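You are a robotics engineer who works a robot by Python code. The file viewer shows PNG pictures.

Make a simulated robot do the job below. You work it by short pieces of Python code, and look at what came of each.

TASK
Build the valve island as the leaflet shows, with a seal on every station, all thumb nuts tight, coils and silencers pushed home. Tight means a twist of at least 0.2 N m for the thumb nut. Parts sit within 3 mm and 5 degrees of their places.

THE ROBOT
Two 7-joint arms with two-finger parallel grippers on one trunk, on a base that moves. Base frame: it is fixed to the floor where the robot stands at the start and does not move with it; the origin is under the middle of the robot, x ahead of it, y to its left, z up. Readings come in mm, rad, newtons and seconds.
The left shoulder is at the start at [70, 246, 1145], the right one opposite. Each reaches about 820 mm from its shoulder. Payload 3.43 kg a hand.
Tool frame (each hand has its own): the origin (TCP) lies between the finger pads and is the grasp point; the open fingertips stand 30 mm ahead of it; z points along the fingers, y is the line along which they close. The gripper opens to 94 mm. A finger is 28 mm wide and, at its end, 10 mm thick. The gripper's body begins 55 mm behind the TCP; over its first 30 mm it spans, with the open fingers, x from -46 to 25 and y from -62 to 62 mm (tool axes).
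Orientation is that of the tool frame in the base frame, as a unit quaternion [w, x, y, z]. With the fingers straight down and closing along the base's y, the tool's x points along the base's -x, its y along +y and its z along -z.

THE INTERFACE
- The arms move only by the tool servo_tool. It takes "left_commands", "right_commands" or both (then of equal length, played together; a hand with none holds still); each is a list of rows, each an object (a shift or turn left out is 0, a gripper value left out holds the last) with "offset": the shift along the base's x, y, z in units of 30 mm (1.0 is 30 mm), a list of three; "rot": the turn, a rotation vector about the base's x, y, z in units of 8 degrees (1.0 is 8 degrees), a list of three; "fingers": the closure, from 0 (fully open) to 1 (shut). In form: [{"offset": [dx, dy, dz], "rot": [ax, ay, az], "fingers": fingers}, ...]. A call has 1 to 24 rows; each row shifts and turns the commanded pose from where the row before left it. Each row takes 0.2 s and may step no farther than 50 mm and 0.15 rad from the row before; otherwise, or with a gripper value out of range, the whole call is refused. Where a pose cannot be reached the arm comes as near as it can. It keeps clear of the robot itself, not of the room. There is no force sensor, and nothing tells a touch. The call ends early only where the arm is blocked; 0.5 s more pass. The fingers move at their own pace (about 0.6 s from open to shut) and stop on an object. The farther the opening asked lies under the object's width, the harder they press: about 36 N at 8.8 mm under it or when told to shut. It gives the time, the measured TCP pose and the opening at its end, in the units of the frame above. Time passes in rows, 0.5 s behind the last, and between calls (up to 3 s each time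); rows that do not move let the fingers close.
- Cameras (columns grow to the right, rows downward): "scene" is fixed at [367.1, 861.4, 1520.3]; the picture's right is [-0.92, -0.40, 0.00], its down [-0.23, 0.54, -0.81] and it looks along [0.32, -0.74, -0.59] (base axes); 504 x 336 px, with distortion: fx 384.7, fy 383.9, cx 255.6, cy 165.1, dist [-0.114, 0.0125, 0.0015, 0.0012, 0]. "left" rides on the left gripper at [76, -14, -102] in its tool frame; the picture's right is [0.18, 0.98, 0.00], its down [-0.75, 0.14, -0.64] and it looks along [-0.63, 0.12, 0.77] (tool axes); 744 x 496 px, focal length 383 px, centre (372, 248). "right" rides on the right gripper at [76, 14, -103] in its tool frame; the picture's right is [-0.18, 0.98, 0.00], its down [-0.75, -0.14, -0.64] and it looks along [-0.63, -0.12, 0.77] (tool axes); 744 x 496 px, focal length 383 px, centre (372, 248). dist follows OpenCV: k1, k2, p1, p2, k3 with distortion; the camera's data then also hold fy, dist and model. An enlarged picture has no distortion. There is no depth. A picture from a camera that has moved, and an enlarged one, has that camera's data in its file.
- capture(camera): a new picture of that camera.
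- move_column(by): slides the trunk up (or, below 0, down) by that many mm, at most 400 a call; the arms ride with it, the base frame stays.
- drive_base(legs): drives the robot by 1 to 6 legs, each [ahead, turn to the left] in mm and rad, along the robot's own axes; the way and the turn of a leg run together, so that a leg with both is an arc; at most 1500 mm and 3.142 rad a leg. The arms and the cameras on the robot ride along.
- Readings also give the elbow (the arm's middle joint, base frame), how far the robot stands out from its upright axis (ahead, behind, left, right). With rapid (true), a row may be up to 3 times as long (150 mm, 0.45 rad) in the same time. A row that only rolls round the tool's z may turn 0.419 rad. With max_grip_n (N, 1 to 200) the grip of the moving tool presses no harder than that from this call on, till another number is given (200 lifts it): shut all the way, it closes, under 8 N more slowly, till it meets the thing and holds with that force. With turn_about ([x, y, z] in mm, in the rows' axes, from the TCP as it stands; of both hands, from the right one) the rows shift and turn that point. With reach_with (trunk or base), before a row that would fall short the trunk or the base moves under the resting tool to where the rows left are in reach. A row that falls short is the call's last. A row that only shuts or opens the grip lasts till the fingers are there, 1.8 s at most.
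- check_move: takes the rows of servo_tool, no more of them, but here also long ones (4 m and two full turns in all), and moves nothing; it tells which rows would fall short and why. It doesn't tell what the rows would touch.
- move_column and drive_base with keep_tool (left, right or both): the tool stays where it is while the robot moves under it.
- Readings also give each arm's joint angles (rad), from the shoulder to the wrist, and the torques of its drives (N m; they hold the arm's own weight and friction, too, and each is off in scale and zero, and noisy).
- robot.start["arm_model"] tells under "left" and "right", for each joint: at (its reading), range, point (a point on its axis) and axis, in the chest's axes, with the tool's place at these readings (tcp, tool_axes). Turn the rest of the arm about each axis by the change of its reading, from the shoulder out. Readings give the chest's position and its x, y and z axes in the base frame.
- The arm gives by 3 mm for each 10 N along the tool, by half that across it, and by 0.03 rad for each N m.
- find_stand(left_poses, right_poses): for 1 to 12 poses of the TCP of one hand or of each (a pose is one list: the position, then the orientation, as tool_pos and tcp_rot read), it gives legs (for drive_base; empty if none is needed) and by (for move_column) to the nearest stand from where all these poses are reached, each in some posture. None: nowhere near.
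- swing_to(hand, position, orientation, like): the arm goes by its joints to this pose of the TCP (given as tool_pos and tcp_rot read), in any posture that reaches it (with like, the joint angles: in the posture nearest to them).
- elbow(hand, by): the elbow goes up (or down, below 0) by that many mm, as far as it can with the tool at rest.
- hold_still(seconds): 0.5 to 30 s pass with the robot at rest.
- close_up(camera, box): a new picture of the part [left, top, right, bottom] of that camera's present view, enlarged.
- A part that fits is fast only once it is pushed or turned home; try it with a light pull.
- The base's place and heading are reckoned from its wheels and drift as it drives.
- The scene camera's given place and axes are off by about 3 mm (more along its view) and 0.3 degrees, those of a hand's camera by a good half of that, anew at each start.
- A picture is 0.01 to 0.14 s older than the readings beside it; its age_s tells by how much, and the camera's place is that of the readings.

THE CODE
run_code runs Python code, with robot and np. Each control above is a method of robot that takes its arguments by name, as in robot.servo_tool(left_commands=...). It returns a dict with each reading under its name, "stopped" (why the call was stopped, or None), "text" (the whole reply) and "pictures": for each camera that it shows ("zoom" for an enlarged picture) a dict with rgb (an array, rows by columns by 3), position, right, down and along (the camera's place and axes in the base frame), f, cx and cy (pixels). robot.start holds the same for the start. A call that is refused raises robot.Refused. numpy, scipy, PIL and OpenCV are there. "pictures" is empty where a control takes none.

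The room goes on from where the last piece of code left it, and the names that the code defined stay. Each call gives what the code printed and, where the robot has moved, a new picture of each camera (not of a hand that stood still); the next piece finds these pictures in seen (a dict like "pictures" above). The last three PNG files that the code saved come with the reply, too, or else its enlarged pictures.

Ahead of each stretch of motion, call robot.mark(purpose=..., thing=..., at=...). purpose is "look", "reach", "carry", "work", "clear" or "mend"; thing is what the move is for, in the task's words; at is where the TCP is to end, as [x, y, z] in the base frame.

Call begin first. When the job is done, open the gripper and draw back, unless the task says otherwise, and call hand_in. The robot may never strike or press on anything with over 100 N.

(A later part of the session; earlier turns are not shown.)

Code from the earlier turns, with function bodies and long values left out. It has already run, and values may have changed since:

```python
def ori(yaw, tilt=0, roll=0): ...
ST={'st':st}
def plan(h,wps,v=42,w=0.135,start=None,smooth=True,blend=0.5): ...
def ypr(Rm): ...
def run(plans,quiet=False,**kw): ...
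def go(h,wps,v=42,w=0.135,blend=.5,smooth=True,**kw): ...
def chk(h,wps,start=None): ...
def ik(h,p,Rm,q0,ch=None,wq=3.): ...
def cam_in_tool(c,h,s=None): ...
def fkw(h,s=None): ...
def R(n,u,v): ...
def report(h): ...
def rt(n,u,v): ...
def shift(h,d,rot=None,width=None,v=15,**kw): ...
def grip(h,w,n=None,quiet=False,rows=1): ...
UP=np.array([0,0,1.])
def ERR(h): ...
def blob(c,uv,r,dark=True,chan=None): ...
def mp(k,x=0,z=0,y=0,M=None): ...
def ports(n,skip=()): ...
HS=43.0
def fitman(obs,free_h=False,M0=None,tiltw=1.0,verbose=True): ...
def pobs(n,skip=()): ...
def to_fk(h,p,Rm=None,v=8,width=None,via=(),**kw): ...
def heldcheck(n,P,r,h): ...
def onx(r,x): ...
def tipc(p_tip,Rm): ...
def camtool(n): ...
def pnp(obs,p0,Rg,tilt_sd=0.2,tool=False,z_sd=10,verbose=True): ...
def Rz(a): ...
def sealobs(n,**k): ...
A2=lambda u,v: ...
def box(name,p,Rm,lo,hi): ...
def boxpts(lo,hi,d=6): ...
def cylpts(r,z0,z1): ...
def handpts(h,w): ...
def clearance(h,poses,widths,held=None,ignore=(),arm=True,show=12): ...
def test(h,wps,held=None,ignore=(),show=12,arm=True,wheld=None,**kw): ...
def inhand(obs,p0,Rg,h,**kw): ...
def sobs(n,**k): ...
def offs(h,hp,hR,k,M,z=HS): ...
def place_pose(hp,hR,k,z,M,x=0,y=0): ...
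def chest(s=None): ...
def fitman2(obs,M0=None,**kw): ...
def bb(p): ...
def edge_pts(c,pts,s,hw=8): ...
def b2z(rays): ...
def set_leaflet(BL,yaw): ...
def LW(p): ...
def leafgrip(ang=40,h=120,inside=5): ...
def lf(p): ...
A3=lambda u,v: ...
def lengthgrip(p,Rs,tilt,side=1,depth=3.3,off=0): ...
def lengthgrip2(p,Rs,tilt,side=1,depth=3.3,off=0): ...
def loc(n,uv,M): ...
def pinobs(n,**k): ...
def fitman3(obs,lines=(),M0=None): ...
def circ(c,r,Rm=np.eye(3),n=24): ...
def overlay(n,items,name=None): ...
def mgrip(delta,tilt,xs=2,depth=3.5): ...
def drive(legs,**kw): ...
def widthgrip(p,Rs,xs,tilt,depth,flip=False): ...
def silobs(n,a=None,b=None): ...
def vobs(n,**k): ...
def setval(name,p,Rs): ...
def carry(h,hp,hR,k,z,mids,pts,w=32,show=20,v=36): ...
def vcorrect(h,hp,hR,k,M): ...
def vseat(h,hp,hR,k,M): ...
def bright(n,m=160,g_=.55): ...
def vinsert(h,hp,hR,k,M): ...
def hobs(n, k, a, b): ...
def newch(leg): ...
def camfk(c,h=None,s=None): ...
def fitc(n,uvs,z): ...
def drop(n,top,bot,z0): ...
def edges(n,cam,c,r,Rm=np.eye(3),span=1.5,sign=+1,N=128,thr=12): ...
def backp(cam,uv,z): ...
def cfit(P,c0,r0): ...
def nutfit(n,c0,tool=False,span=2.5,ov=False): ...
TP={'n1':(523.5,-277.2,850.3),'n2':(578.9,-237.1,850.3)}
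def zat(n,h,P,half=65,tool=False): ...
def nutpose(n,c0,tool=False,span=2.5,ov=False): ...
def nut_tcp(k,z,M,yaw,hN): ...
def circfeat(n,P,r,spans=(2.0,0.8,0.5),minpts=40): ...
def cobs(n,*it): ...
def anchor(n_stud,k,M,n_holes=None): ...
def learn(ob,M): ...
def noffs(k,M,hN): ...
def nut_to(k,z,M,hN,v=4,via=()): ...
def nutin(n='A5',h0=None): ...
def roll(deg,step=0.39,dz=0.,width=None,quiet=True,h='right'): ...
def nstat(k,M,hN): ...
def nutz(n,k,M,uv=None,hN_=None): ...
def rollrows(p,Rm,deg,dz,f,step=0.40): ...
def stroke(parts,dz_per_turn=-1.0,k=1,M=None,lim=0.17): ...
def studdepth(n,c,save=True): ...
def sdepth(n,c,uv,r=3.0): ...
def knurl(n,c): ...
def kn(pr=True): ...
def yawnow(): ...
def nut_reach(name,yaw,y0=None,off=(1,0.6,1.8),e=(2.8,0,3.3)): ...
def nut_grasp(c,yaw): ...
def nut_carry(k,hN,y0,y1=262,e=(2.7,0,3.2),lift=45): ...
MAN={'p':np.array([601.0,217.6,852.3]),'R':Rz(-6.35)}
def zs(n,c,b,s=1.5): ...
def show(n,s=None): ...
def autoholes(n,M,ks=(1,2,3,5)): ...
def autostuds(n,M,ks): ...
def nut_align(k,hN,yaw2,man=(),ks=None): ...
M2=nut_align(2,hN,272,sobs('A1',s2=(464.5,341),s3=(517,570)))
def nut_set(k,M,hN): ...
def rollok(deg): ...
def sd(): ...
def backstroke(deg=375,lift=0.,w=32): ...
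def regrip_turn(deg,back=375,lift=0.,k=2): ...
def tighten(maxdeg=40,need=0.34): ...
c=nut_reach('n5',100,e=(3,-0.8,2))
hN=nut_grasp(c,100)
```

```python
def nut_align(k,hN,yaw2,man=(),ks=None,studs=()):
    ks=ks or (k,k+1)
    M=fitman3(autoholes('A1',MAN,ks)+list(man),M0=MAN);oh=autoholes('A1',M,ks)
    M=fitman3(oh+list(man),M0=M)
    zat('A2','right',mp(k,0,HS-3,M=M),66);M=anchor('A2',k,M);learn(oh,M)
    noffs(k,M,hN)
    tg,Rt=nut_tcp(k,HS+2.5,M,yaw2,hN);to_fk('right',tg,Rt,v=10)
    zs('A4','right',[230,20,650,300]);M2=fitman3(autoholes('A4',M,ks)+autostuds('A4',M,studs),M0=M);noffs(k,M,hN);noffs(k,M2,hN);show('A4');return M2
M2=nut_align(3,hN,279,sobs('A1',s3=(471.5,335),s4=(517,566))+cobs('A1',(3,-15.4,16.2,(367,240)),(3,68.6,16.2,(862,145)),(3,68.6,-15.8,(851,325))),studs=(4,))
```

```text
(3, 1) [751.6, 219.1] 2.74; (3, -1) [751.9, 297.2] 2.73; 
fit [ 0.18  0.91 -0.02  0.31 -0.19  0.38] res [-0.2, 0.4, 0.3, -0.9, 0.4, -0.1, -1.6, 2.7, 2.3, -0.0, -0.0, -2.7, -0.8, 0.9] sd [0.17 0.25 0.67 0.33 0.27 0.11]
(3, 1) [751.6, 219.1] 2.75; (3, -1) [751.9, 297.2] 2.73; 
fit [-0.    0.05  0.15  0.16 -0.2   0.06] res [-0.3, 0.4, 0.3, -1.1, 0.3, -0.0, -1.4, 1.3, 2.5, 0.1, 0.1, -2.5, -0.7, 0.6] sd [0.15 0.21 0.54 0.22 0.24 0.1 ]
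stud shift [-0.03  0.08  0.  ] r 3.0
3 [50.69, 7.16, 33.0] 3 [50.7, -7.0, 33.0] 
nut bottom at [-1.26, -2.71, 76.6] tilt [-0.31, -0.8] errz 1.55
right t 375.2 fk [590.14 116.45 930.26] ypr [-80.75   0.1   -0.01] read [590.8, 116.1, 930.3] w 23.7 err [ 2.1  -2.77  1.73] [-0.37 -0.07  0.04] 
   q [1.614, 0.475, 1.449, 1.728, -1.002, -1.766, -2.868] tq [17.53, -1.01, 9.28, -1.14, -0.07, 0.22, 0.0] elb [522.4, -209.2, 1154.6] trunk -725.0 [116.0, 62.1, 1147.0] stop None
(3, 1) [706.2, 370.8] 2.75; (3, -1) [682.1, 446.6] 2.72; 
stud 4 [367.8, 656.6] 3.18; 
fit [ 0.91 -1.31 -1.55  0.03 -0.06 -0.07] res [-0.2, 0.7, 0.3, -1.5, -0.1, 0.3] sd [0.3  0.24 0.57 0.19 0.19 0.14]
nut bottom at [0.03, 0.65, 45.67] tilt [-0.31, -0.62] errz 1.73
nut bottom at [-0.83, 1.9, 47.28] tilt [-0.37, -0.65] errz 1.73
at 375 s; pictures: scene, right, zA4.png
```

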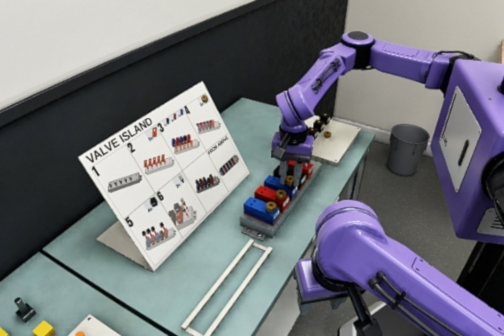

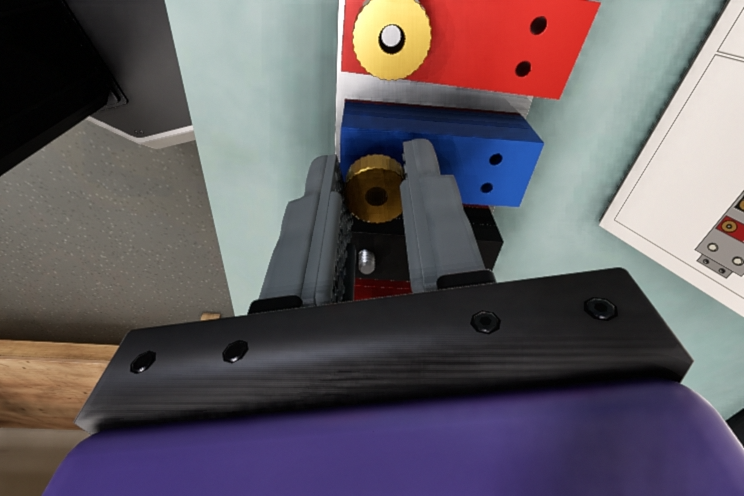

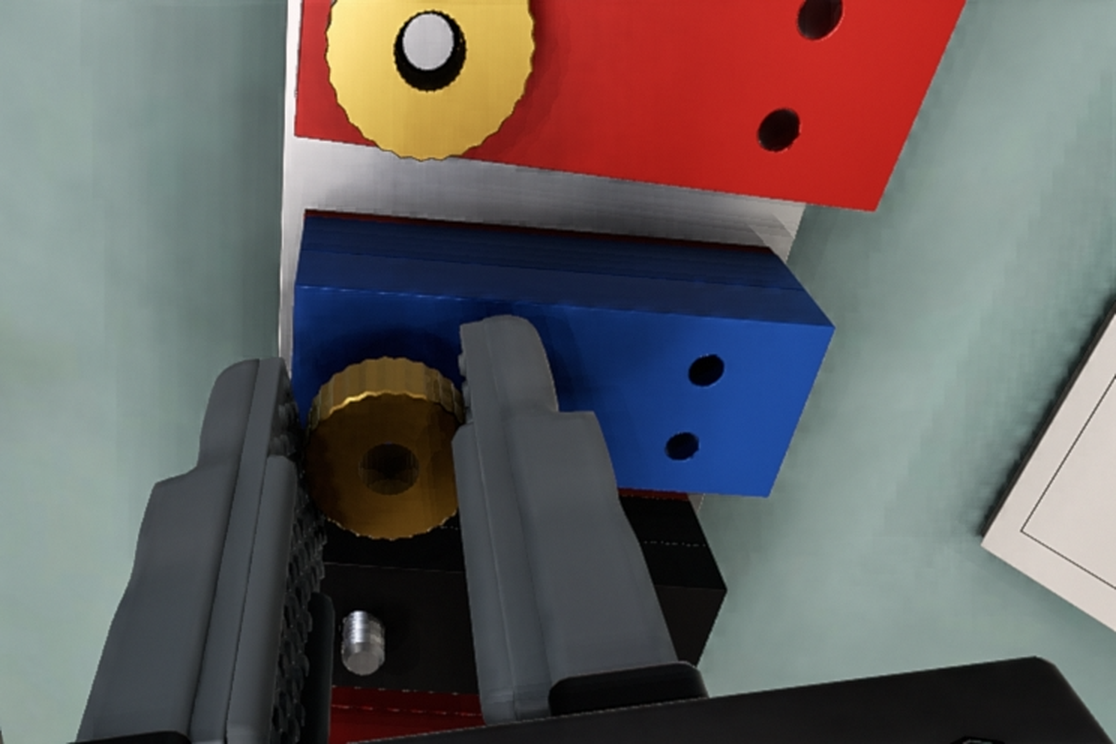

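```python
M2=fitman3(autoholes('A4',M2,(3,))+sobs('A4',s2=(428.5,42),s4=(364,659.5))+cobs('A4',(3,-15.4,16.2,(294,286)),(3,68.6,16.2,(835,327)),(3,68.6,-15.8,(768,496))),M0={'p':M2['p'],'R':MAN['R']});noffs(3,M2,hN)
```

```text
(3, 1) [706.2, 370.8] 2.78; (3, -1) [682.1, 446.6] 2.74; 
fit [-0.46  0.96  1.34  0.09  0.01  0.15] res [0.1, -0.7, -0.3, -0.5, -0.3, 1.8, -0.9, 3.0, 6.4, -7.1, 0.8, -0.9, -0.7, 1.6] sd [0.18 0.21 0.54 0.2  0.18 0.06]
nut bottom at [-0.19, 0.61, 45.11] tilt [0.04, -0.19] errz 1.73
at 375 s; pictures: none, as the robot has not moved
```

```python
def nut_set(k,M,hN):
    z0=ERR('right')[2];a=nut_to(k,41.0,M,hN,v=3,via=(HS+1.0,))
    if a[2]>42.6: print('stays on top?');return False
    shift('right',(0,0,-4),v=3,smooth=False,quiet=True);a=noffs(k,M,hN);print('lag',ERR('right')[2]-z0);return 37.8<a[2]<41.3
if nut_set(3,M2,hN) and rollok(378):
    robot.mark(purpose='work',thing='screw the thumb nut down on station 3',at=[590,115,917])
    roll(378,step=0.415,dz=-0.5);nstat(3,M2,hN);report('right');sd()
show('A5',0.7)
```

```text
right t 376.0 fk [591.34 115.51 927.56] ypr [-80.91  -0.01  -0.04] read [591.3, 113.7, 926.4] w 23.7 err [ 3.17 -3.05  3.14] [-0.27 -0.02 -0.12] 
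   q [1.609, 0.478, 1.447, 1.726, -1.009, -1.759, -2.873] tq [16.99, -0.01, 8.94, -0.93, -0.19, 0.13, -0.05] elb [524.2, -212.7, 1155.5] trunk -725.0 [115.8, 62.0, 1147.0] stop None
nut bottom at [1.07, -0.14, 42.41] tilt [-0.02, -0.08] errz 3.14
nut bottom at [0.5, 0.09, 38.94] tilt [-0.15, -0.19] errz 3.67
lag 1.9399348062929676
t 380.4 q7 2.639 tq7 0.0 yawerr -0.16 nut [-0.03, -0.5, 37.98] err [2.3, -3.39, 3.21] w 23.7 chz 1146.0
right t 380.4 fk [590.47 115.16 923.13] ypr [-98.95  -0.18  -0.01] read [589.4, 115.1, 921.6] w 23.7 err [ 2.3  -3.39  3.21] [-0.1  -0.09 -0.16] 
   q [2.482, -0.264, 0.374, 1.731, 0.169, -0.822, 2.639] tq [15.17, 3.96, -0.92, -5.81, -0.22, 0.0, 0.0] elb [406.2, -39.3, 1348.4] trunk -725.0 [116.0, 63.7, 1146.0] stop None
  nut top in tool [-0.8, -0.1, 19.1] stud depth 7.7 score 2.7
at 380 s; pictures: scene, right, zA5.png
```

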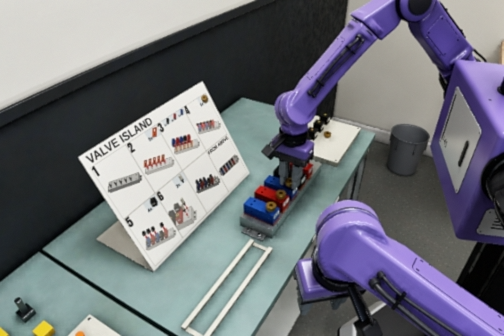

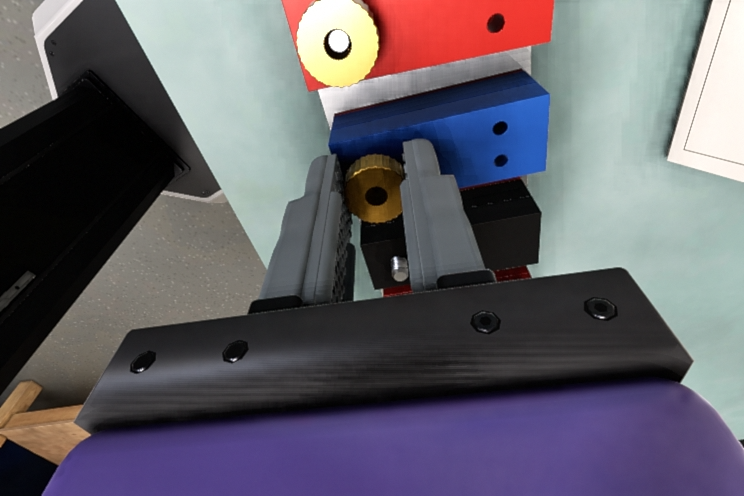

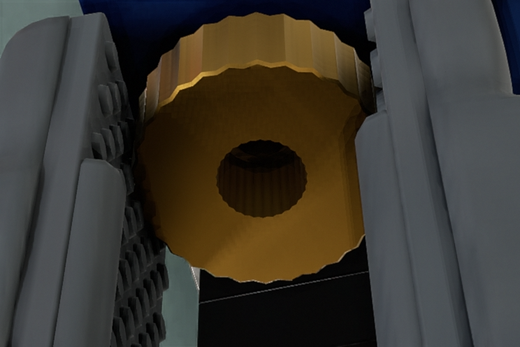

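```python
c,d=regrip_turn(392,back=378,lift=0.5,k=3)
c,d=regrip_turn(392,back=392,k=3)
left=(d-5.4)/1.25*360;print('left',left)
if 200<left<380:
    c,d=regrip_turn(350,back=392,k=3)
    roll(20,step=np.radians(4.0)+1e-6);kn();tighten(25)
show('A5',0.6)
```

```text
nut top in tool [-0.2, -1.3, 18.9] stud depth 9.0 score 2.0
  q7 -2.882
t 389.3 q7 2.873 tq7 0.02 yawerr -0.14 nut [-0.27, -1.2, 34.74] err [3.07, -3.49, 1.17] w 23.3 chz 1144.4
  nut top in tool [-0.7, -0.1, 19.0] stud depth 7.9 score 10.8
  nut top in tool [-0.3, -0.9, 18.3] stud depth 7.85 score 16.9
  q7 -2.864
t 398.5 q7 2.911 tq7 0.01 yawerr -0.56 nut [-0.22, -0.91, 32.98] err [3.59, -2.83, 0.76] w 23.5 chz 1144.4
  nut top in tool [-0.5, -0.1, 18.5] stud depth 6.55 score 11.0
left 331.1999999999973
  nut top in tool [-0.4, -0.8, 17.8] stud depth 6.55 score 22.4
  q7 -2.862
t 406.9 q7 2.375 tq7 0.3 yawerr 0.53 nut [1.39, -1.06, 31.8] err [4.62, -2.63, 0.48] w 23.3 chz 1144.9
  nut top in tool [0.1, -0.1, 17.9] stud depth 5.45 score 41.9
t 408.6 q7 2.63 tq7 0.33 w 23.3 | nut xy [0.4, -0.04] top [-0.0, -0.1, 17.9] knurl -5.91 nut angle mod 12: 0.7
t 409.4 q7 2.688 tq7 0.39 w 23.4 | nut xy [0.29, -0.03] top [-0.1, -0.1, 17.8] knurl 5.47 nut angle mod 12: 4.85
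turned 5 best 0.39
at 409 s; pictures: scene, right, zA5.png
```

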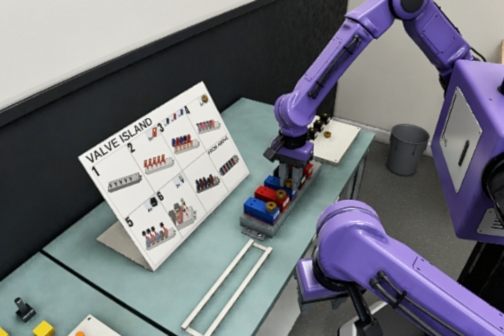

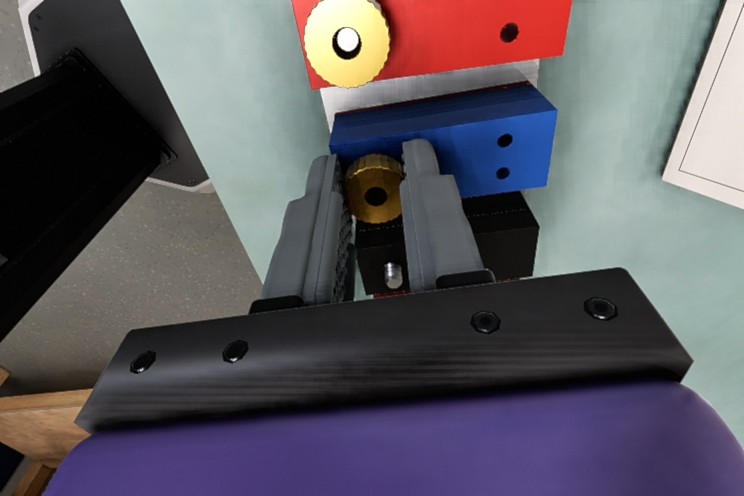

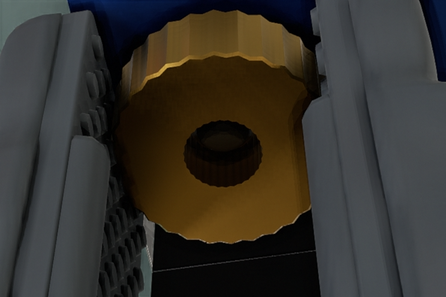

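```python
box('nut3',mp(3,0,33,M=M2),M2['R'],(-12.5,-12.5,0),(12.5,12.5,15.5))
TP['s1']=(687.3,-287.3,872);TP['s2']=(696.4,-207.7,872)
for k in ('s1','s2'): box(k,np.array(TP[k])+(0,0,2),Rz(-6.5),(-8,-8,-36),(8,8,0))
for k in ('c1','c2','c3','c4'): box(k,np.array(TP[k])+(0,0,2),Rz(-6.5),(-14.5,-13.5,-33),(14.5,13.5,0))
c=nut_reach('n4',100,off=(0,-0.3,1.5),e=(3.2,-4,2));show('N5',0.7)
```

```text
clear: [] of 28 q_end [ 2.25  1.17  0.56  1.7  -0.96 -1.39 -0.78]
every row is in reach
right t 416.8 fk [ 680.45 -250.26  895.13] ypr [100.21   0.36   0.35] read [680.3, -251.2, 896.2] w 37.7 err [ 3.65 -1.66  1.33] [0.29 0.41 0.21] 
   q [2.255, 1.168, 0.555, 1.698, -0.944, -1.4, -0.789] tq [13.82, -7.0, 8.27, -2.5, -0.11, 0.18, -0.04] elb [401.0, -393.0, 1207.7] trunk -725.0 [116.4, 62.9, 1145.1] stop None
N5 bore [679.056, -252.215, 4.331] 0.029 128 rim [679.165, -252.211, 12.177] 0.102 358 z 851.8
  nut top by bore [679.05, -251.96, 851.31] rim 12.218
at 417 s; pictures: scene, right, zN5.png
```

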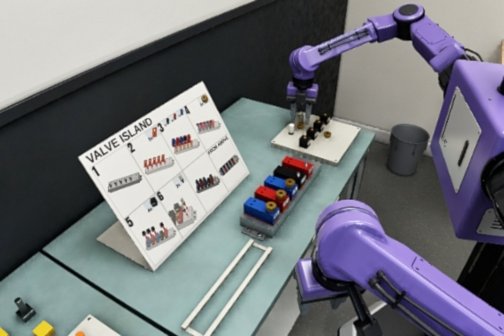

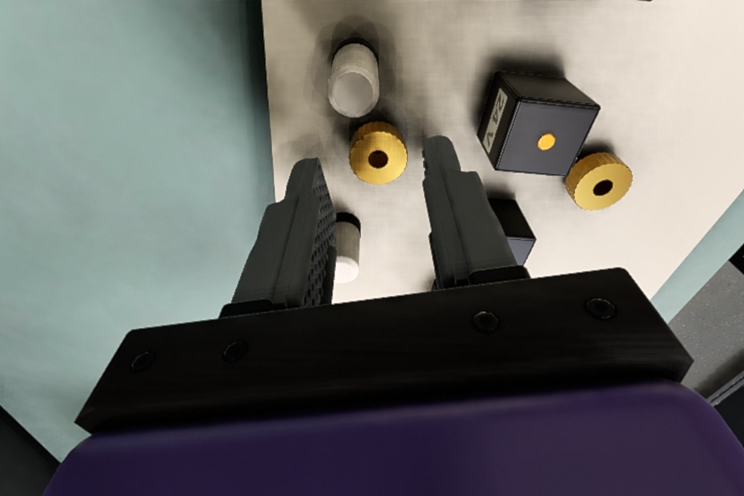

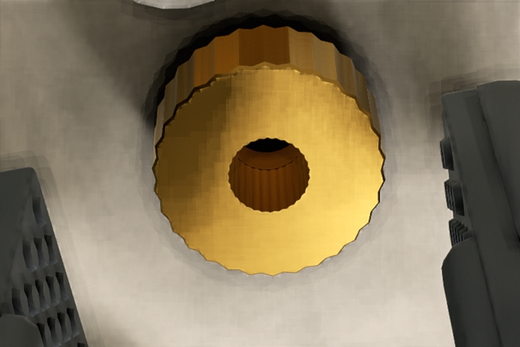

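```python
zs('T4','right',[270,0,660,260])
def nut_grasp(c,yaw):
    to_fk('right',c+UP*19,ori(yaw),v=10,width=32)
    zat('N7','right',c,66);c=nutpose('N7',c);p,Rm=fkw('right');t=Rm.T@(c-p);print('in tool',t)
    if abs(t[0])>1.3 or abs(t[1])>1.8 or abs(t[2]-19)>1.8:
        shift('right',(c+UP*19-p)*0.7,v=4,smooth=False);t=t*0.3+np.array([0,0,19*.7])
    grip('right',0,200)
    zat('N9','right',(0,0,19),66,tool=True);return nutpose('N9',t,tool=True)
hN=nut_grasp(c,100)
if 22<ST['st']['right_grip_width']<25: nut_carry(4,hN,100,y1=266,e=(2.3,-3,1.6),lift=54);show('A1')
```

```text
right t 418.0 fk [ 679.41 -252.72  871.02] ypr [100.13  -0.16  -0.31] read [678.5, -253.8, 870.5] w 32.2 err [ 4.01 -2.41  2.04] [0.18 0.08 0.34] 
   q [2.204, 1.161, 0.543, 1.695, -1.002, -1.316, -0.806] tq [14.3, -6.35, 8.27, -2.16, -0.1, 0.13, -0.03] elb [409.4, -391.4, 1201.3] trunk -725.0 [116.3, 62.8, 1145.1] stop None
N7 bore [679.63, -251.529, 4.392] 0.033 128 rim [679.684, -251.577, 12.327] 0.129 341 z 851.31
  nut top by bore [679.63, -252.37, 852.64] rim 12.195
in tool [-0.36 -0.18 18.38]
right t 418.6 fk [ 679.6  -252.45  871.02] ypr [100.07  -0.09  -0.38] read [678.6, -253.6, 870.6] w 23.5 err [ 4.21 -2.15  2.04] [0.26 0.02 0.29] 
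   q [2.204, 1.161, 0.543, 1.695, -1.002, -1.314, -0.806] tq [13.56, -7.25, 8.03, -2.61, -0.03, 0.05, -0.03] elb [409.4, -391.4, 1201.3] trunk -725.0 [116.3, 63.0, 1145.1] stop None
N9 bore [-0.147, -0.058, 4.349] 0.033 126 rim [-0.151, -0.003, 12.134] 0.131 254 z 18.38
  nut top by bore [-0.08, -0.05, 18.26] rim 12.123
clear: [('s1', 'held', 13.7, 0), ('s1', 'fing', 14.1, 0), ('c2', 'fing', 17.5, 0), ('s2', 'fing', 18.0, 0), ('tray', 'held', 19.9, 0)] of 24 q_end [ 1.93  0.61  1.19  1.89 -0.87 -1.59 -2.77]
every row is in reach
right t 423.9 fk [585.9   63.01 959.28] ypr [-93.81   0.39   0.19] read [585.1, 62.7, 960.7] w 23.5 err [ 4.4  -2.63  0.31] [-0.4  -0.16  0.19] 
   q [1.936, 0.606, 1.185, 1.885, -0.867, -1.585, -2.775] tq [16.35, -1.38, 9.05, -2.85, -0.09, 0.18, -0.05] elb [499.9, -252.5, 1223.8] trunk -725.0 [116.2, 62.4, 1144.4] stop None
at 424 s; pictures: scene, right, zA1.png
```

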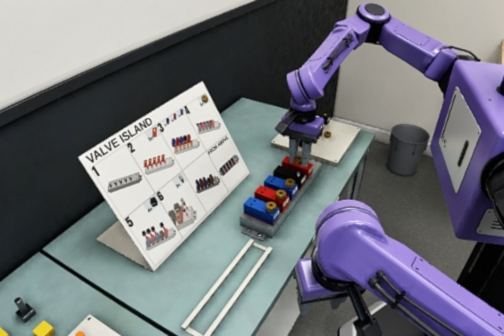

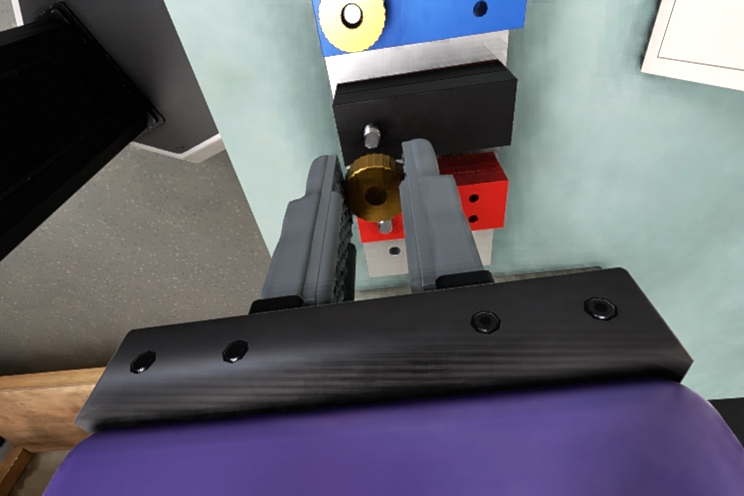

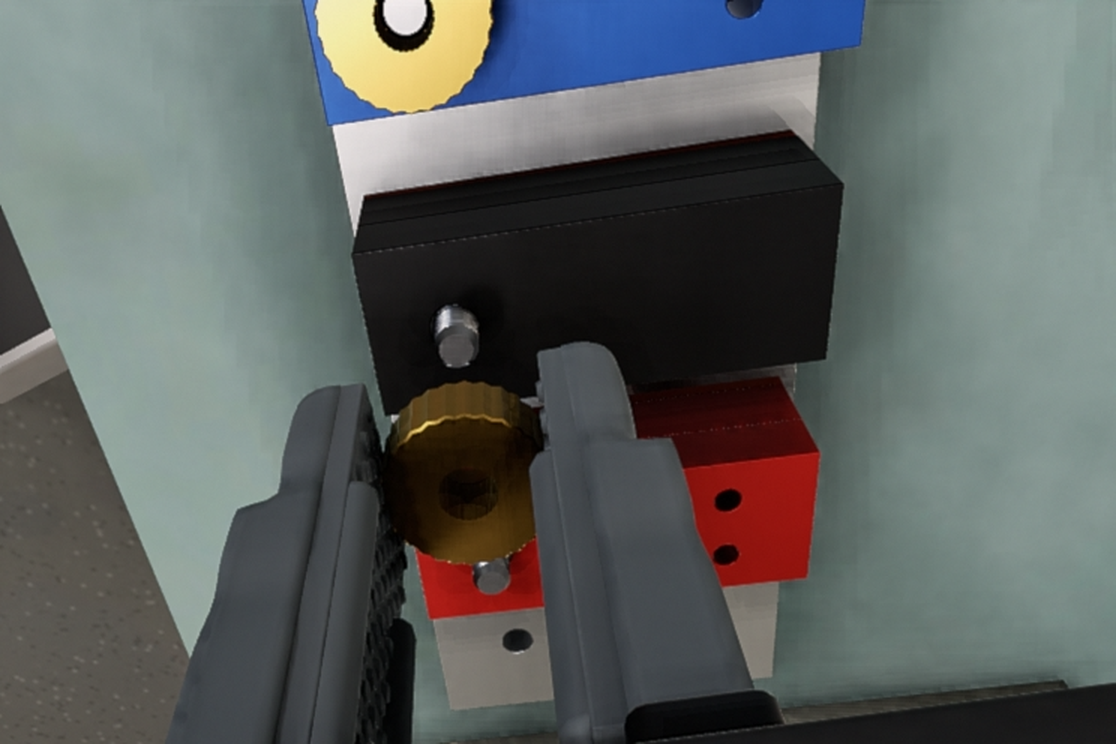

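```python
M2=nut_align(4,hN,271,sobs('A1',s3=(404,11.5),s4=(458,351),s5=(492,579))+silobs('A1',(517,640))+cobs('A1',(4,-15.7,16,(352,254)),(4,68.3,16,(843,184)),(4,68.3,-16,(826,359))),ks=(5,))
```

```text
(5, 1) [727.9, 500.4] 2.66; (5, -1) [725.9, 555.0] 2.66; 
fit [ 0.48  0.49 -1.16 -0.02 -0.16  0.07] res [-7.8, -1.1, -7.1, -2.0, 0.4, 6.6, -5.0, 0.6, -2.5, 7.3, 0.5, 2.0, 3.9, -1.0, 2.0, -2.9, 1.2, -0.1] sd [0.19 0.22 0.64 0.15 0.16 0.05]
(5, 1) [727.9, 500.4] 2.67; (5, -1) [725.9, 555.0] 2.67; 
fit [ 0.02 -0.04 -0.11 -0.01 -0.06  0.01] res [-7.8, -1.1, -7.2, -2.1, 0.4, 6.9, -5.0, 0.5, -2.5, 7.0, 0.8, 1.7, 4.1, -1.1, 1.8, -2.7, 1.2, 0.1] sd [0.19 0.22 0.62 0.14 0.15 0.06]
stud shift [ 0.19 -0.04  0.  ] r 3.08
5 [50.64, 6.76, 33.0] 5 [50.61, -7.38, 33.0] 
nut bottom at [1.63, -0.11, 75.98] tilt [-0.02, -0.38] errz 0.31
right t 425.2 fk [585.1   63.11 929.77] ypr [-89.2   -0.12  -0.14] read [584.5, 61.7, 929.0] w 23.5 err [ 5.05 -2.58  1.29] [-0.27 -0.05 -0.  ] 
   q [1.859, 0.611, 1.187, 1.885, -0.951, -1.543, -2.859] tq [16.48, -1.08, 8.81, -2.15, -0.08, 0.23, -0.05] elb [507.6, -254.2, 1205.1] trunk -725.0 [115.3, 62.9, 1143.9] stop None
(5, 1) [667.0, 586.0] 2.71; 

fit [ 0.07 -0.53  0.47 -0.01 -0.   -0.  ] res [-0.0, -0.0] sd [0.87 1.98 2.31 0.2  0.2  0.19]
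nut bottom at [0.5, 0.17, 46.47] tilt [-0.39, 0.1] errz 1.29
nut bottom at [0.37, 0.69, 45.99] tilt [-0.39, 0.1] errz 1.29
at 425 s; pictures: scene, right, zA4.png
```

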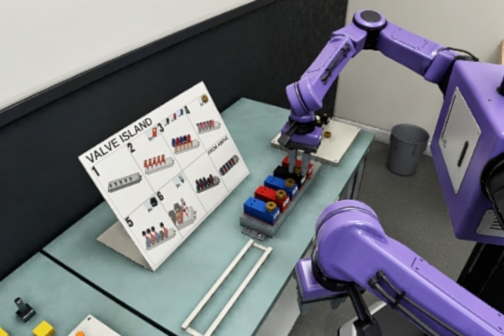

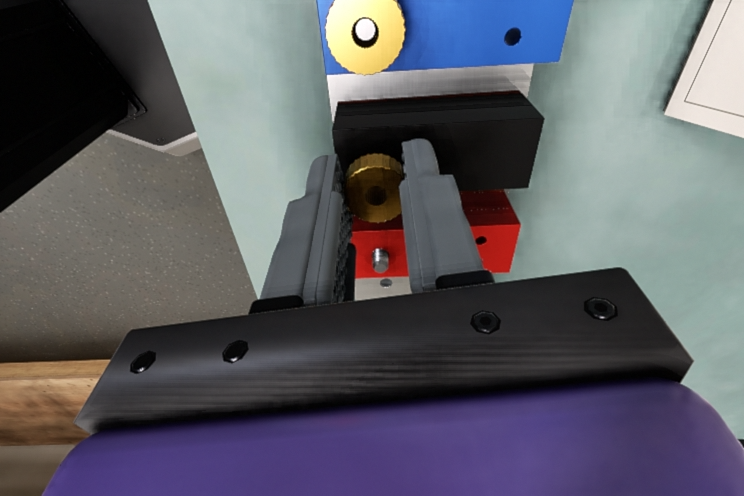

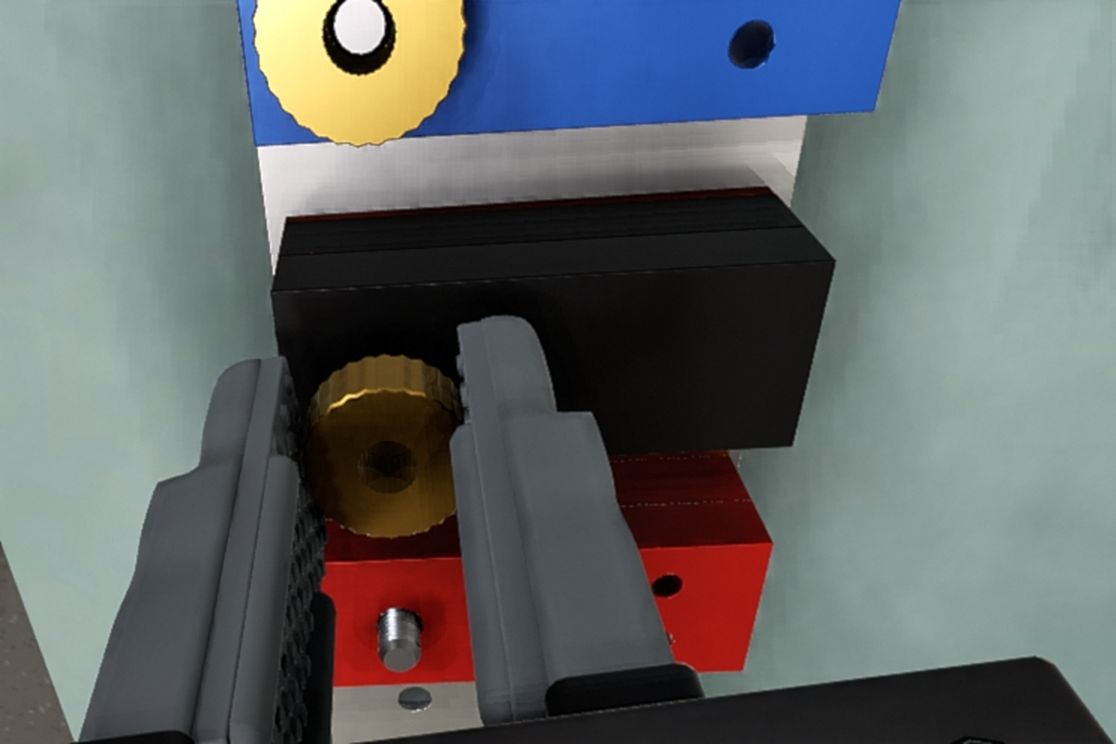

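```python
M2=fitman3(autoholes('A4',M2,(5,))+sobs('A4',s3=(360,25.5),s5=(400.5,657))+silobs('A4',(414.5,699))+cobs('A4',(4,-15.7,16,(272,291)),(4,68.3,16,(835,260)),(4,68.3,-16,(793,445))),M0=M2);a=noffs(4,M2,hN)
if np.hypot(*a[:2])<1.5 and nut_set(4,M2,hN) and rollok(388):
    robot.mark(purpose='work',thing='screw the thumb nut down on station 4',at=[584,63,917])
    roll(388,step=0.415,dz=-0.5);nstat(4,M2,hN);report('right');sd()
show('A5',0.7)
```

```text
(5, 1) [667.0, 586.0] 2.71; 
fit [ 0.08  0.68  0.42 -0.    0.07 -0.11] res [-1.9, -2.1, -0.5, 7.1, -3.2, 2.5, 0.4, 0.4, 5.3, -2.9, 2.5, -3.0, -0.2, 0.5] sd [0.23 0.18 0.54 0.13 0.15 0.06]
nut bottom at [0.6, 0.01, 45.55] tilt [-0.32, 0.11] errz 1.29
right t 426.1 fk [584.56  63.73 924.41] ypr [-89.11  -0.08  -0.04] read [584.4, 63.3, 923.8] w 23.5 err [ 5.17 -2.06  0.48] [-0.31 -0.16  0.09] 
   q [1.85, 0.607, 1.182, 1.885, -0.967, -1.532, -2.859] tq [16.76, -1.62, 9.51, -2.01, 0.28, 0.3, -0.08] elb [506.8, -251.4, 1203.6] trunk -725.0 [115.6, 62.8, 1143.9] stop None
nut bottom at [0.05, 0.54, 40.2] tilt [-0.21, 0.09] errz 0.48
nut bottom at [0.67, -0.06, 39.05] tilt [-0.23, 0.0] errz 3.34
lag 2.056801406818181
t 430.7 q7 2.707 tq7 0.01 yawerr -0.01 nut [-0.19, 0.48, 37.88] err [4.98, -2.06, 2.66] w 23.5 chz 1145.2
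right t 430.7 fk [584.36  63.73 922.09] ypr [-117.21    0.06   -0.02] read [583.7, 62.9, 921.6] w 23.5 err [ 4.98 -2.06  2.66] [-0.43 -0.15 -0.01] 
   q [2.574, -0.283, 0.264, 1.883, 0.339, -0.747, 2.707] tq [13.06, 2.85, 0.76, -5.03, 0.35, -0.01, 0.01] elb [387.6, -40.6, 1361.5] trunk -725.0 [115.7, 63.1, 1145.2] stop None
  nut top in tool [-0.5, -0.1, 18.9] stud depth 7.8 score 8.2
at 431 s; pictures: scene, right, zA5.png
```

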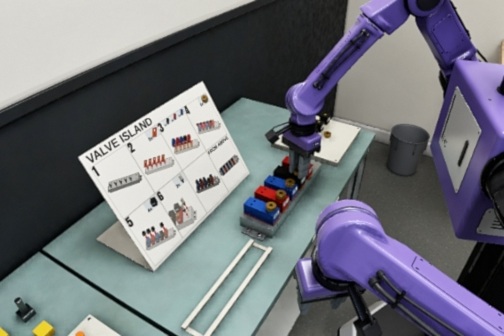

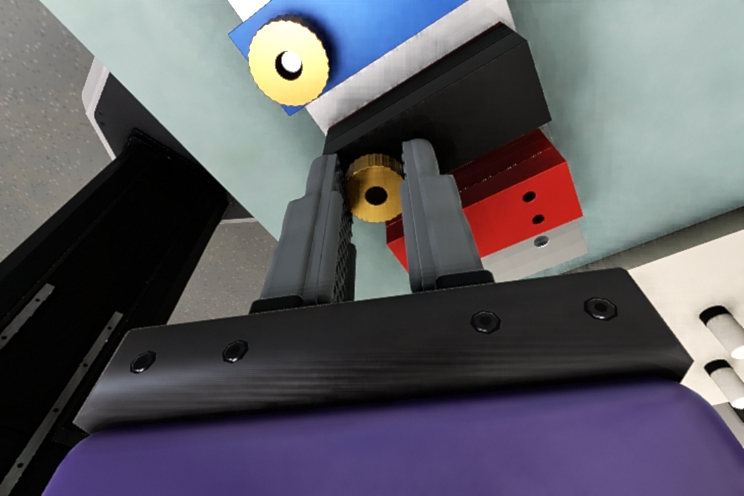

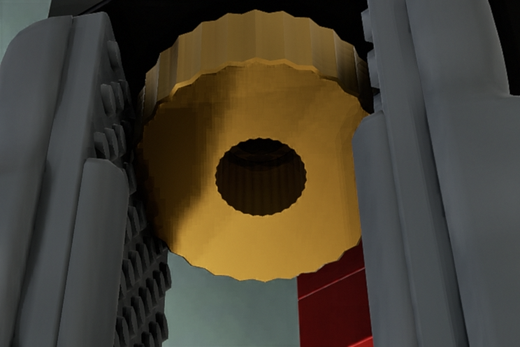

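```python
c,d=regrip_turn(390,back=390,lift=0.5,k=4)
c,d=regrip_turn(390,back=390,k=4)
left=(d-5.4)/1.25*360;print('left',left)
if 200<left<380:
    c,d=regrip_turn(345,back=390,k=4)
    roll(24,step=np.radians(4.0)+1e-6);kn();tighten(25)
show('A5',0.6)
```

```text
nut top in tool [-1.3, 0.9, 17.4] stud depth 7.8 score 7.3
  q7 -2.841
t 439.9 q7 2.74 tq7 0.03 yawerr -0.44 nut [-0.6, 0.09, 33.99] err [3.95, -1.72, -0.87] w 23.2 chz 1143.4
  nut top in tool [-1.0, -0.1, 17.5] stud depth 7.8 score 10.0
  nut top in tool [0.6, 0.9, 18.6] stud depth 7.85 score 15.8
  q7 -2.838
t 448.7 q7 2.747 tq7 -0.01 yawerr -0.1 nut [-0.15, -0.82, 35.11] err [3.67, -2.82, 1.77] w 23.6 chz 1144.7
  nut top in tool [0.4, -0.1, 18.7] stud depth 6.4 score 9.1
left 287.99999999999744
  nut top in tool [1.3, 1.3, 18.0] stud depth 6.5 score 15.0
  q7 -2.836
t 457.4 q7 2.213 tq7 0.29 yawerr 0.53 nut [0.84, -0.6, 33.48] err [3.76, -3.41, 1.16] w 23.3 chz 1144.7
  nut top in tool [1.0, -0.0, 17.6] stud depth 5.35 score 36.2
t 458.9 q7 2.484 tq7 0.4 w 23.4 | nut xy [1.42, -0.03] top [1.1, -0.1, 17.7] knurl -1.27 nut angle mod 12: 10.01
turned 0 best 0.4
at 459 s; pictures: scene, right, zA5.png
```

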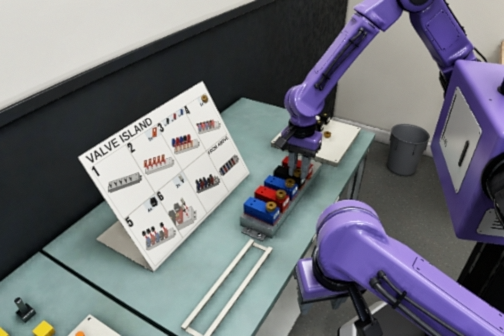

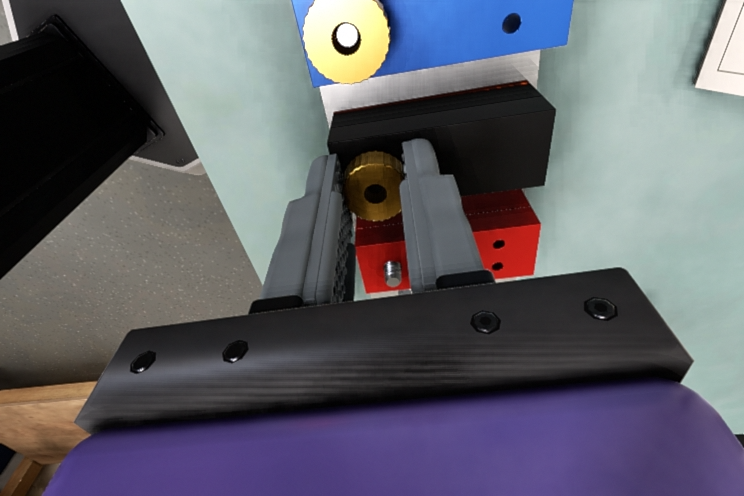

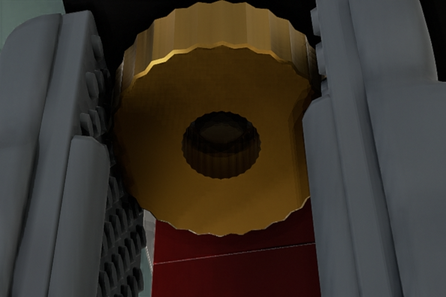

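```python
box('nut4',mp(4,0,33,M=M2),M2['R'],(-12.5,-12.5,0),(12.5,12.5,15.5))
c=nut_reach('n2',-6.5,off=(0.3,0.3,1.5),e=(3.6,-1.8,1.5));show('N5',0.7)
```

```text
clear: [] of 15 q_end [ 2.8   0.79 -0.21  2.13 -0.85 -0.85  0.93]
every row is in reach
right t 463.2 fk [ 578.01 -237.11  895.26] ypr [-6.32  0.26  0.08] read [577.9, -238.5, 895.8] w 37.3 err [ 2.41 -2.11  0.96] [ 0.05 -0.27  0.18] 
   q [2.819, 0.806, -0.208, 2.14, -0.873, -0.864, 0.955] tq [11.14, -8.38, 4.97, -3.87, 0.01, 0.09, -0.04] elb [367.4, -354.6, 1320.5] trunk -725.0 [116.3, 63.6, 1144.8] stop None
N5 bore [579.319, -237.371, 4.333] 0.032 128 rim [579.099, -237.376, 12.269] 0.111 328 z 851.8
  nut top by bore [579.53, -237.43, 851.38] rim 12.303
at 463 s; pictures: scene, right, zN5.png
```

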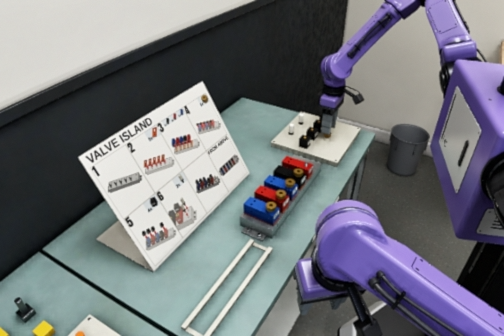

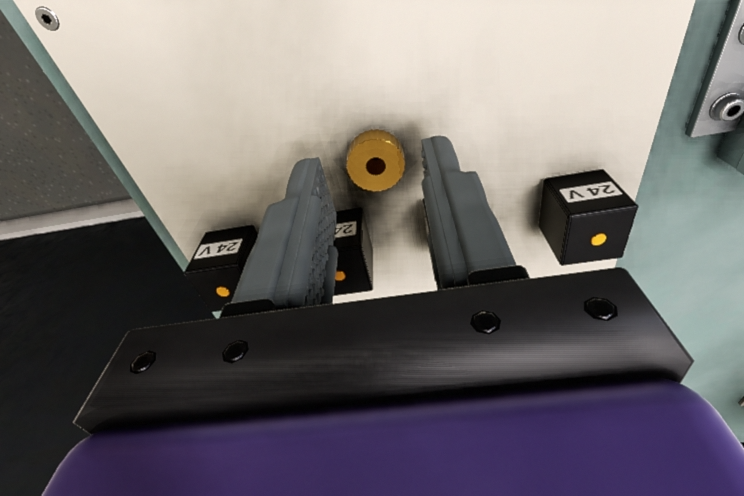

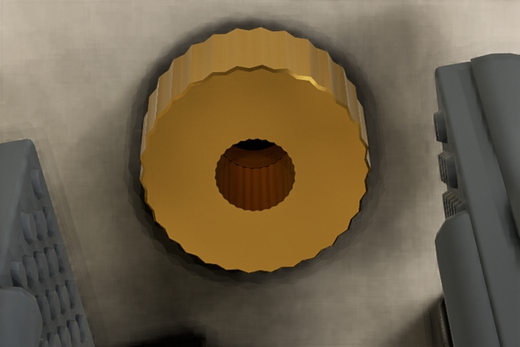

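```python
zs('T2','right',[500,140,680,260])
hN=nut_grasp(c,-6.5)
if 22<ST['st']['right_grip_width']<25: nut_carry(5,hN,-6.5,y1=264,e=(3.8,-2.4,1.2),lift=50);show('A1')
```

```text
right t 464.4 fk [ 579.91 -238.17  870.9 ] ypr [-6.4   0.17  0.23] read [579.8, -239.4, 871.6] w 32.5 err [ 2.79 -2.86  1.48] [ 0.27 -0.46  0.28] 
   q [2.726, 0.824, -0.183, 2.112, -0.934, -0.808, 0.967] tq [10.98, -8.07, 5.08, -3.54, -0.09, 0.21, -0.05] elb [382.6, -351.7, 1304.9] trunk -725.0 [116.6, 62.8, 1144.3] stop None
N7 bore [579.615, -236.637, 4.364] 0.029 128 rim [579.42, -236.632, 12.364] 0.125 320 z 851.38
  nut top by bore [579.29, -236.55, 851.92] rim 12.31
in tool [ 0.85  1.46 18.98]
right t 464.9 fk [ 580.17 -238.79  870.49] ypr [-6.35  0.15  0.17] read [579.9, -239.5, 871.4] w 23.5 err [ 3.05 -3.47  1.07] [ 0.21 -0.44  0.32] 
   q [2.724, 0.824, -0.183, 2.11, -0.934, -0.808, 0.965] tq [11.56, -8.05, 5.22, -3.52, -0.04, 0.14, -0.04] elb [382.6, -351.7, 1304.9] trunk -725.0 [116.7, 62.8, 1144.3] stop None
N9 bore [0.731, -0.067, 4.361] 0.032 128 rim [0.861, -0.048, 12.317] 0.161 258 z 18.98
  nut top by bore [1.0, -0.02, 18.54] rim 12.273
clear: [('c3', 'fing', 13.6, 0), ('c2', 'fing', 13.8, 0), ('c2', 'held', 18.6, 0)] of 36 q_end [ 2.06  0.77  1.06  2.03 -0.87 -1.53 -2.82]
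every row is in reach
right t 473.4 fk [577.79   9.01 960.78] ypr [-95.92   0.06  -0.08] read [577.4, 7.4, 959.5] w 23.5 err [ 3.67 -3.27  1.14] [-0.05  0.09  0.08] 
   q [2.046, 0.775, 1.075, 2.026, -0.873, -1.545, -2.813] tq [14.89, -1.37, 8.47, -2.44, -0.1, 0.24, -0.06] elb [476.6, -304.4, 1233.2] trunk -725.0 [116.7, 62.8, 1143.9] stop None
at 473 s; pictures: scene, right, zA1.png
```

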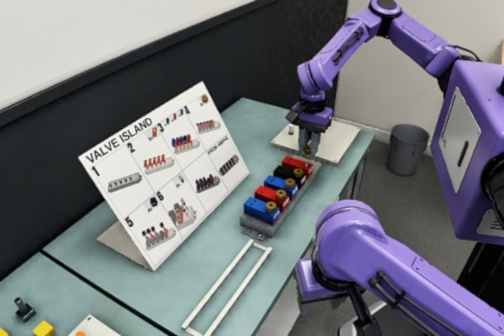

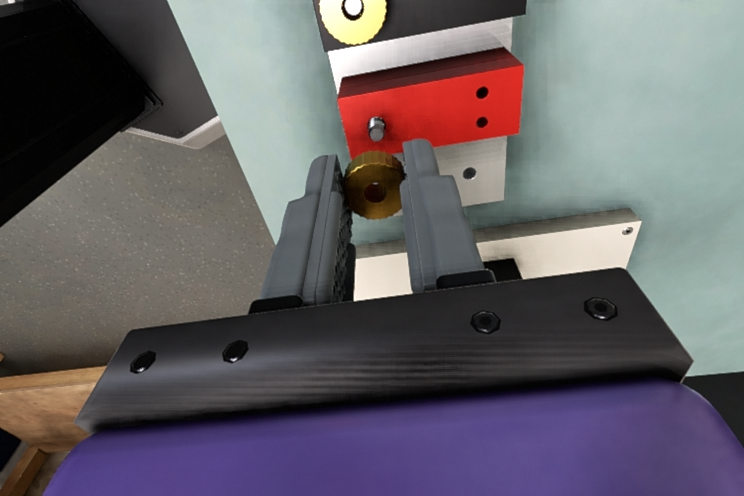

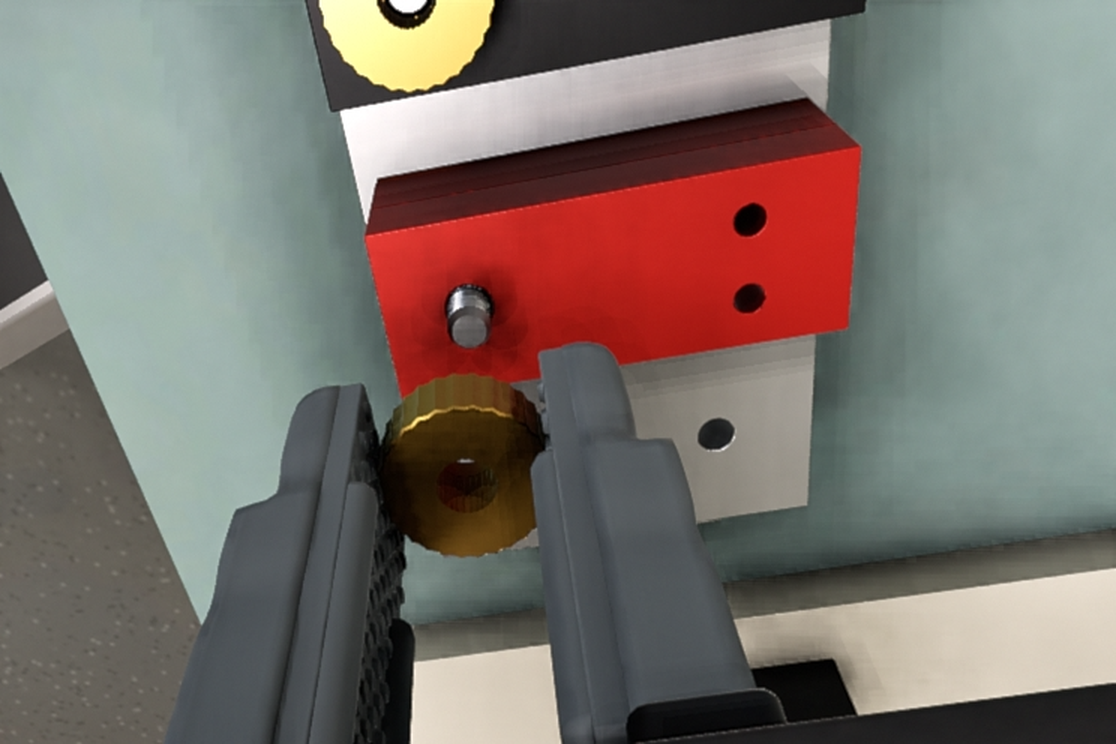

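```python
M2=nut_align(5,hN,267,sobs('A1',s5=(469,331.5))+silobs('A1',None,(716.5,434.5))+cobs('A1',(5,-15.4,16,(365,236)),(5,68.6,15.7,(861,147)),(5,68.6,-16.3,(848,328))),ks=(5,))
```

```text
(5, 1) [750.1, 220.2] 2.73; (5, -1) [749.3, 298.6] 2.72; 
fit [ 0.52  1.27 -0.3   0.08 -0.06  0.16] res [-0.1, 0.3, 0.6, 0.7, -0.8, -0.7, -1.2, -0.1, 1.2, 0.3, -0.5, -2.3, 0.7, 0.5] sd [0.28 0.16 0.58 0.12 0.16 0.08]
(5, 1) [750.1, 220.2] 2.74; (5, -1) [749.3, 298.6] 2.72; 
fit [-0.05  0.01  0.05  0.02 -0.04  0.02] res [-0.2, 0.3, 0.6, 0.7, -1.0, -0.6, -0.9, -0.3, 1.1, 0.4, -0.5, -2.3, 0.7, 0.5] sd [0.27 0.16 0.56 0.11 0.15 0.07]
stud shift [ 0.09 -0.17  0.  ] r 3.01
5 [50.54, 6.94, 33.0] 5 [50.44, -7.15, 33.0] 
nut bottom at [-1.06, -1.95, 76.56] tilt [-0.17, -0.16] errz 1.14
right t 474.7 fk [578.51  10.86 930.32] ypr [-92.75   0.36   0.41] read [578.9, 10.8, 930.4] w 23.3 err [ 3.11 -3.23  1.74] [-0.43 -0.31  0.33] 
   q [1.983, 0.756, 1.054, 2.021, -0.969, -1.485, -2.864] tq [15.07, -1.2, 8.58, -2.11, -0.08, 0.22, -0.08] elb [484.1, -293.5, 1221.3] trunk -725.0 [116.7, 62.9, 1143.9] stop None
(5, 1) [709.9, 292.5] 2.74; (5, -1) [701.9, 375.4] 2.73; 

fit [ 0.03 -0.51  0.03  0.   -0.    0.  ] res [0.0, -0.0, -0.0, 0.0] sd [0.74 0.65 1.4  0.19 0.2  0.18]
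nut bottom at [-0.35, -0.23, 46.1] tilt [0.34, -0.44] errz 1.74
nut bottom at [-0.43, 0.27, 46.07] tilt [0.34, -0.44] errz 1.74
at 475 s; pictures: scene, right, zA4.png
```

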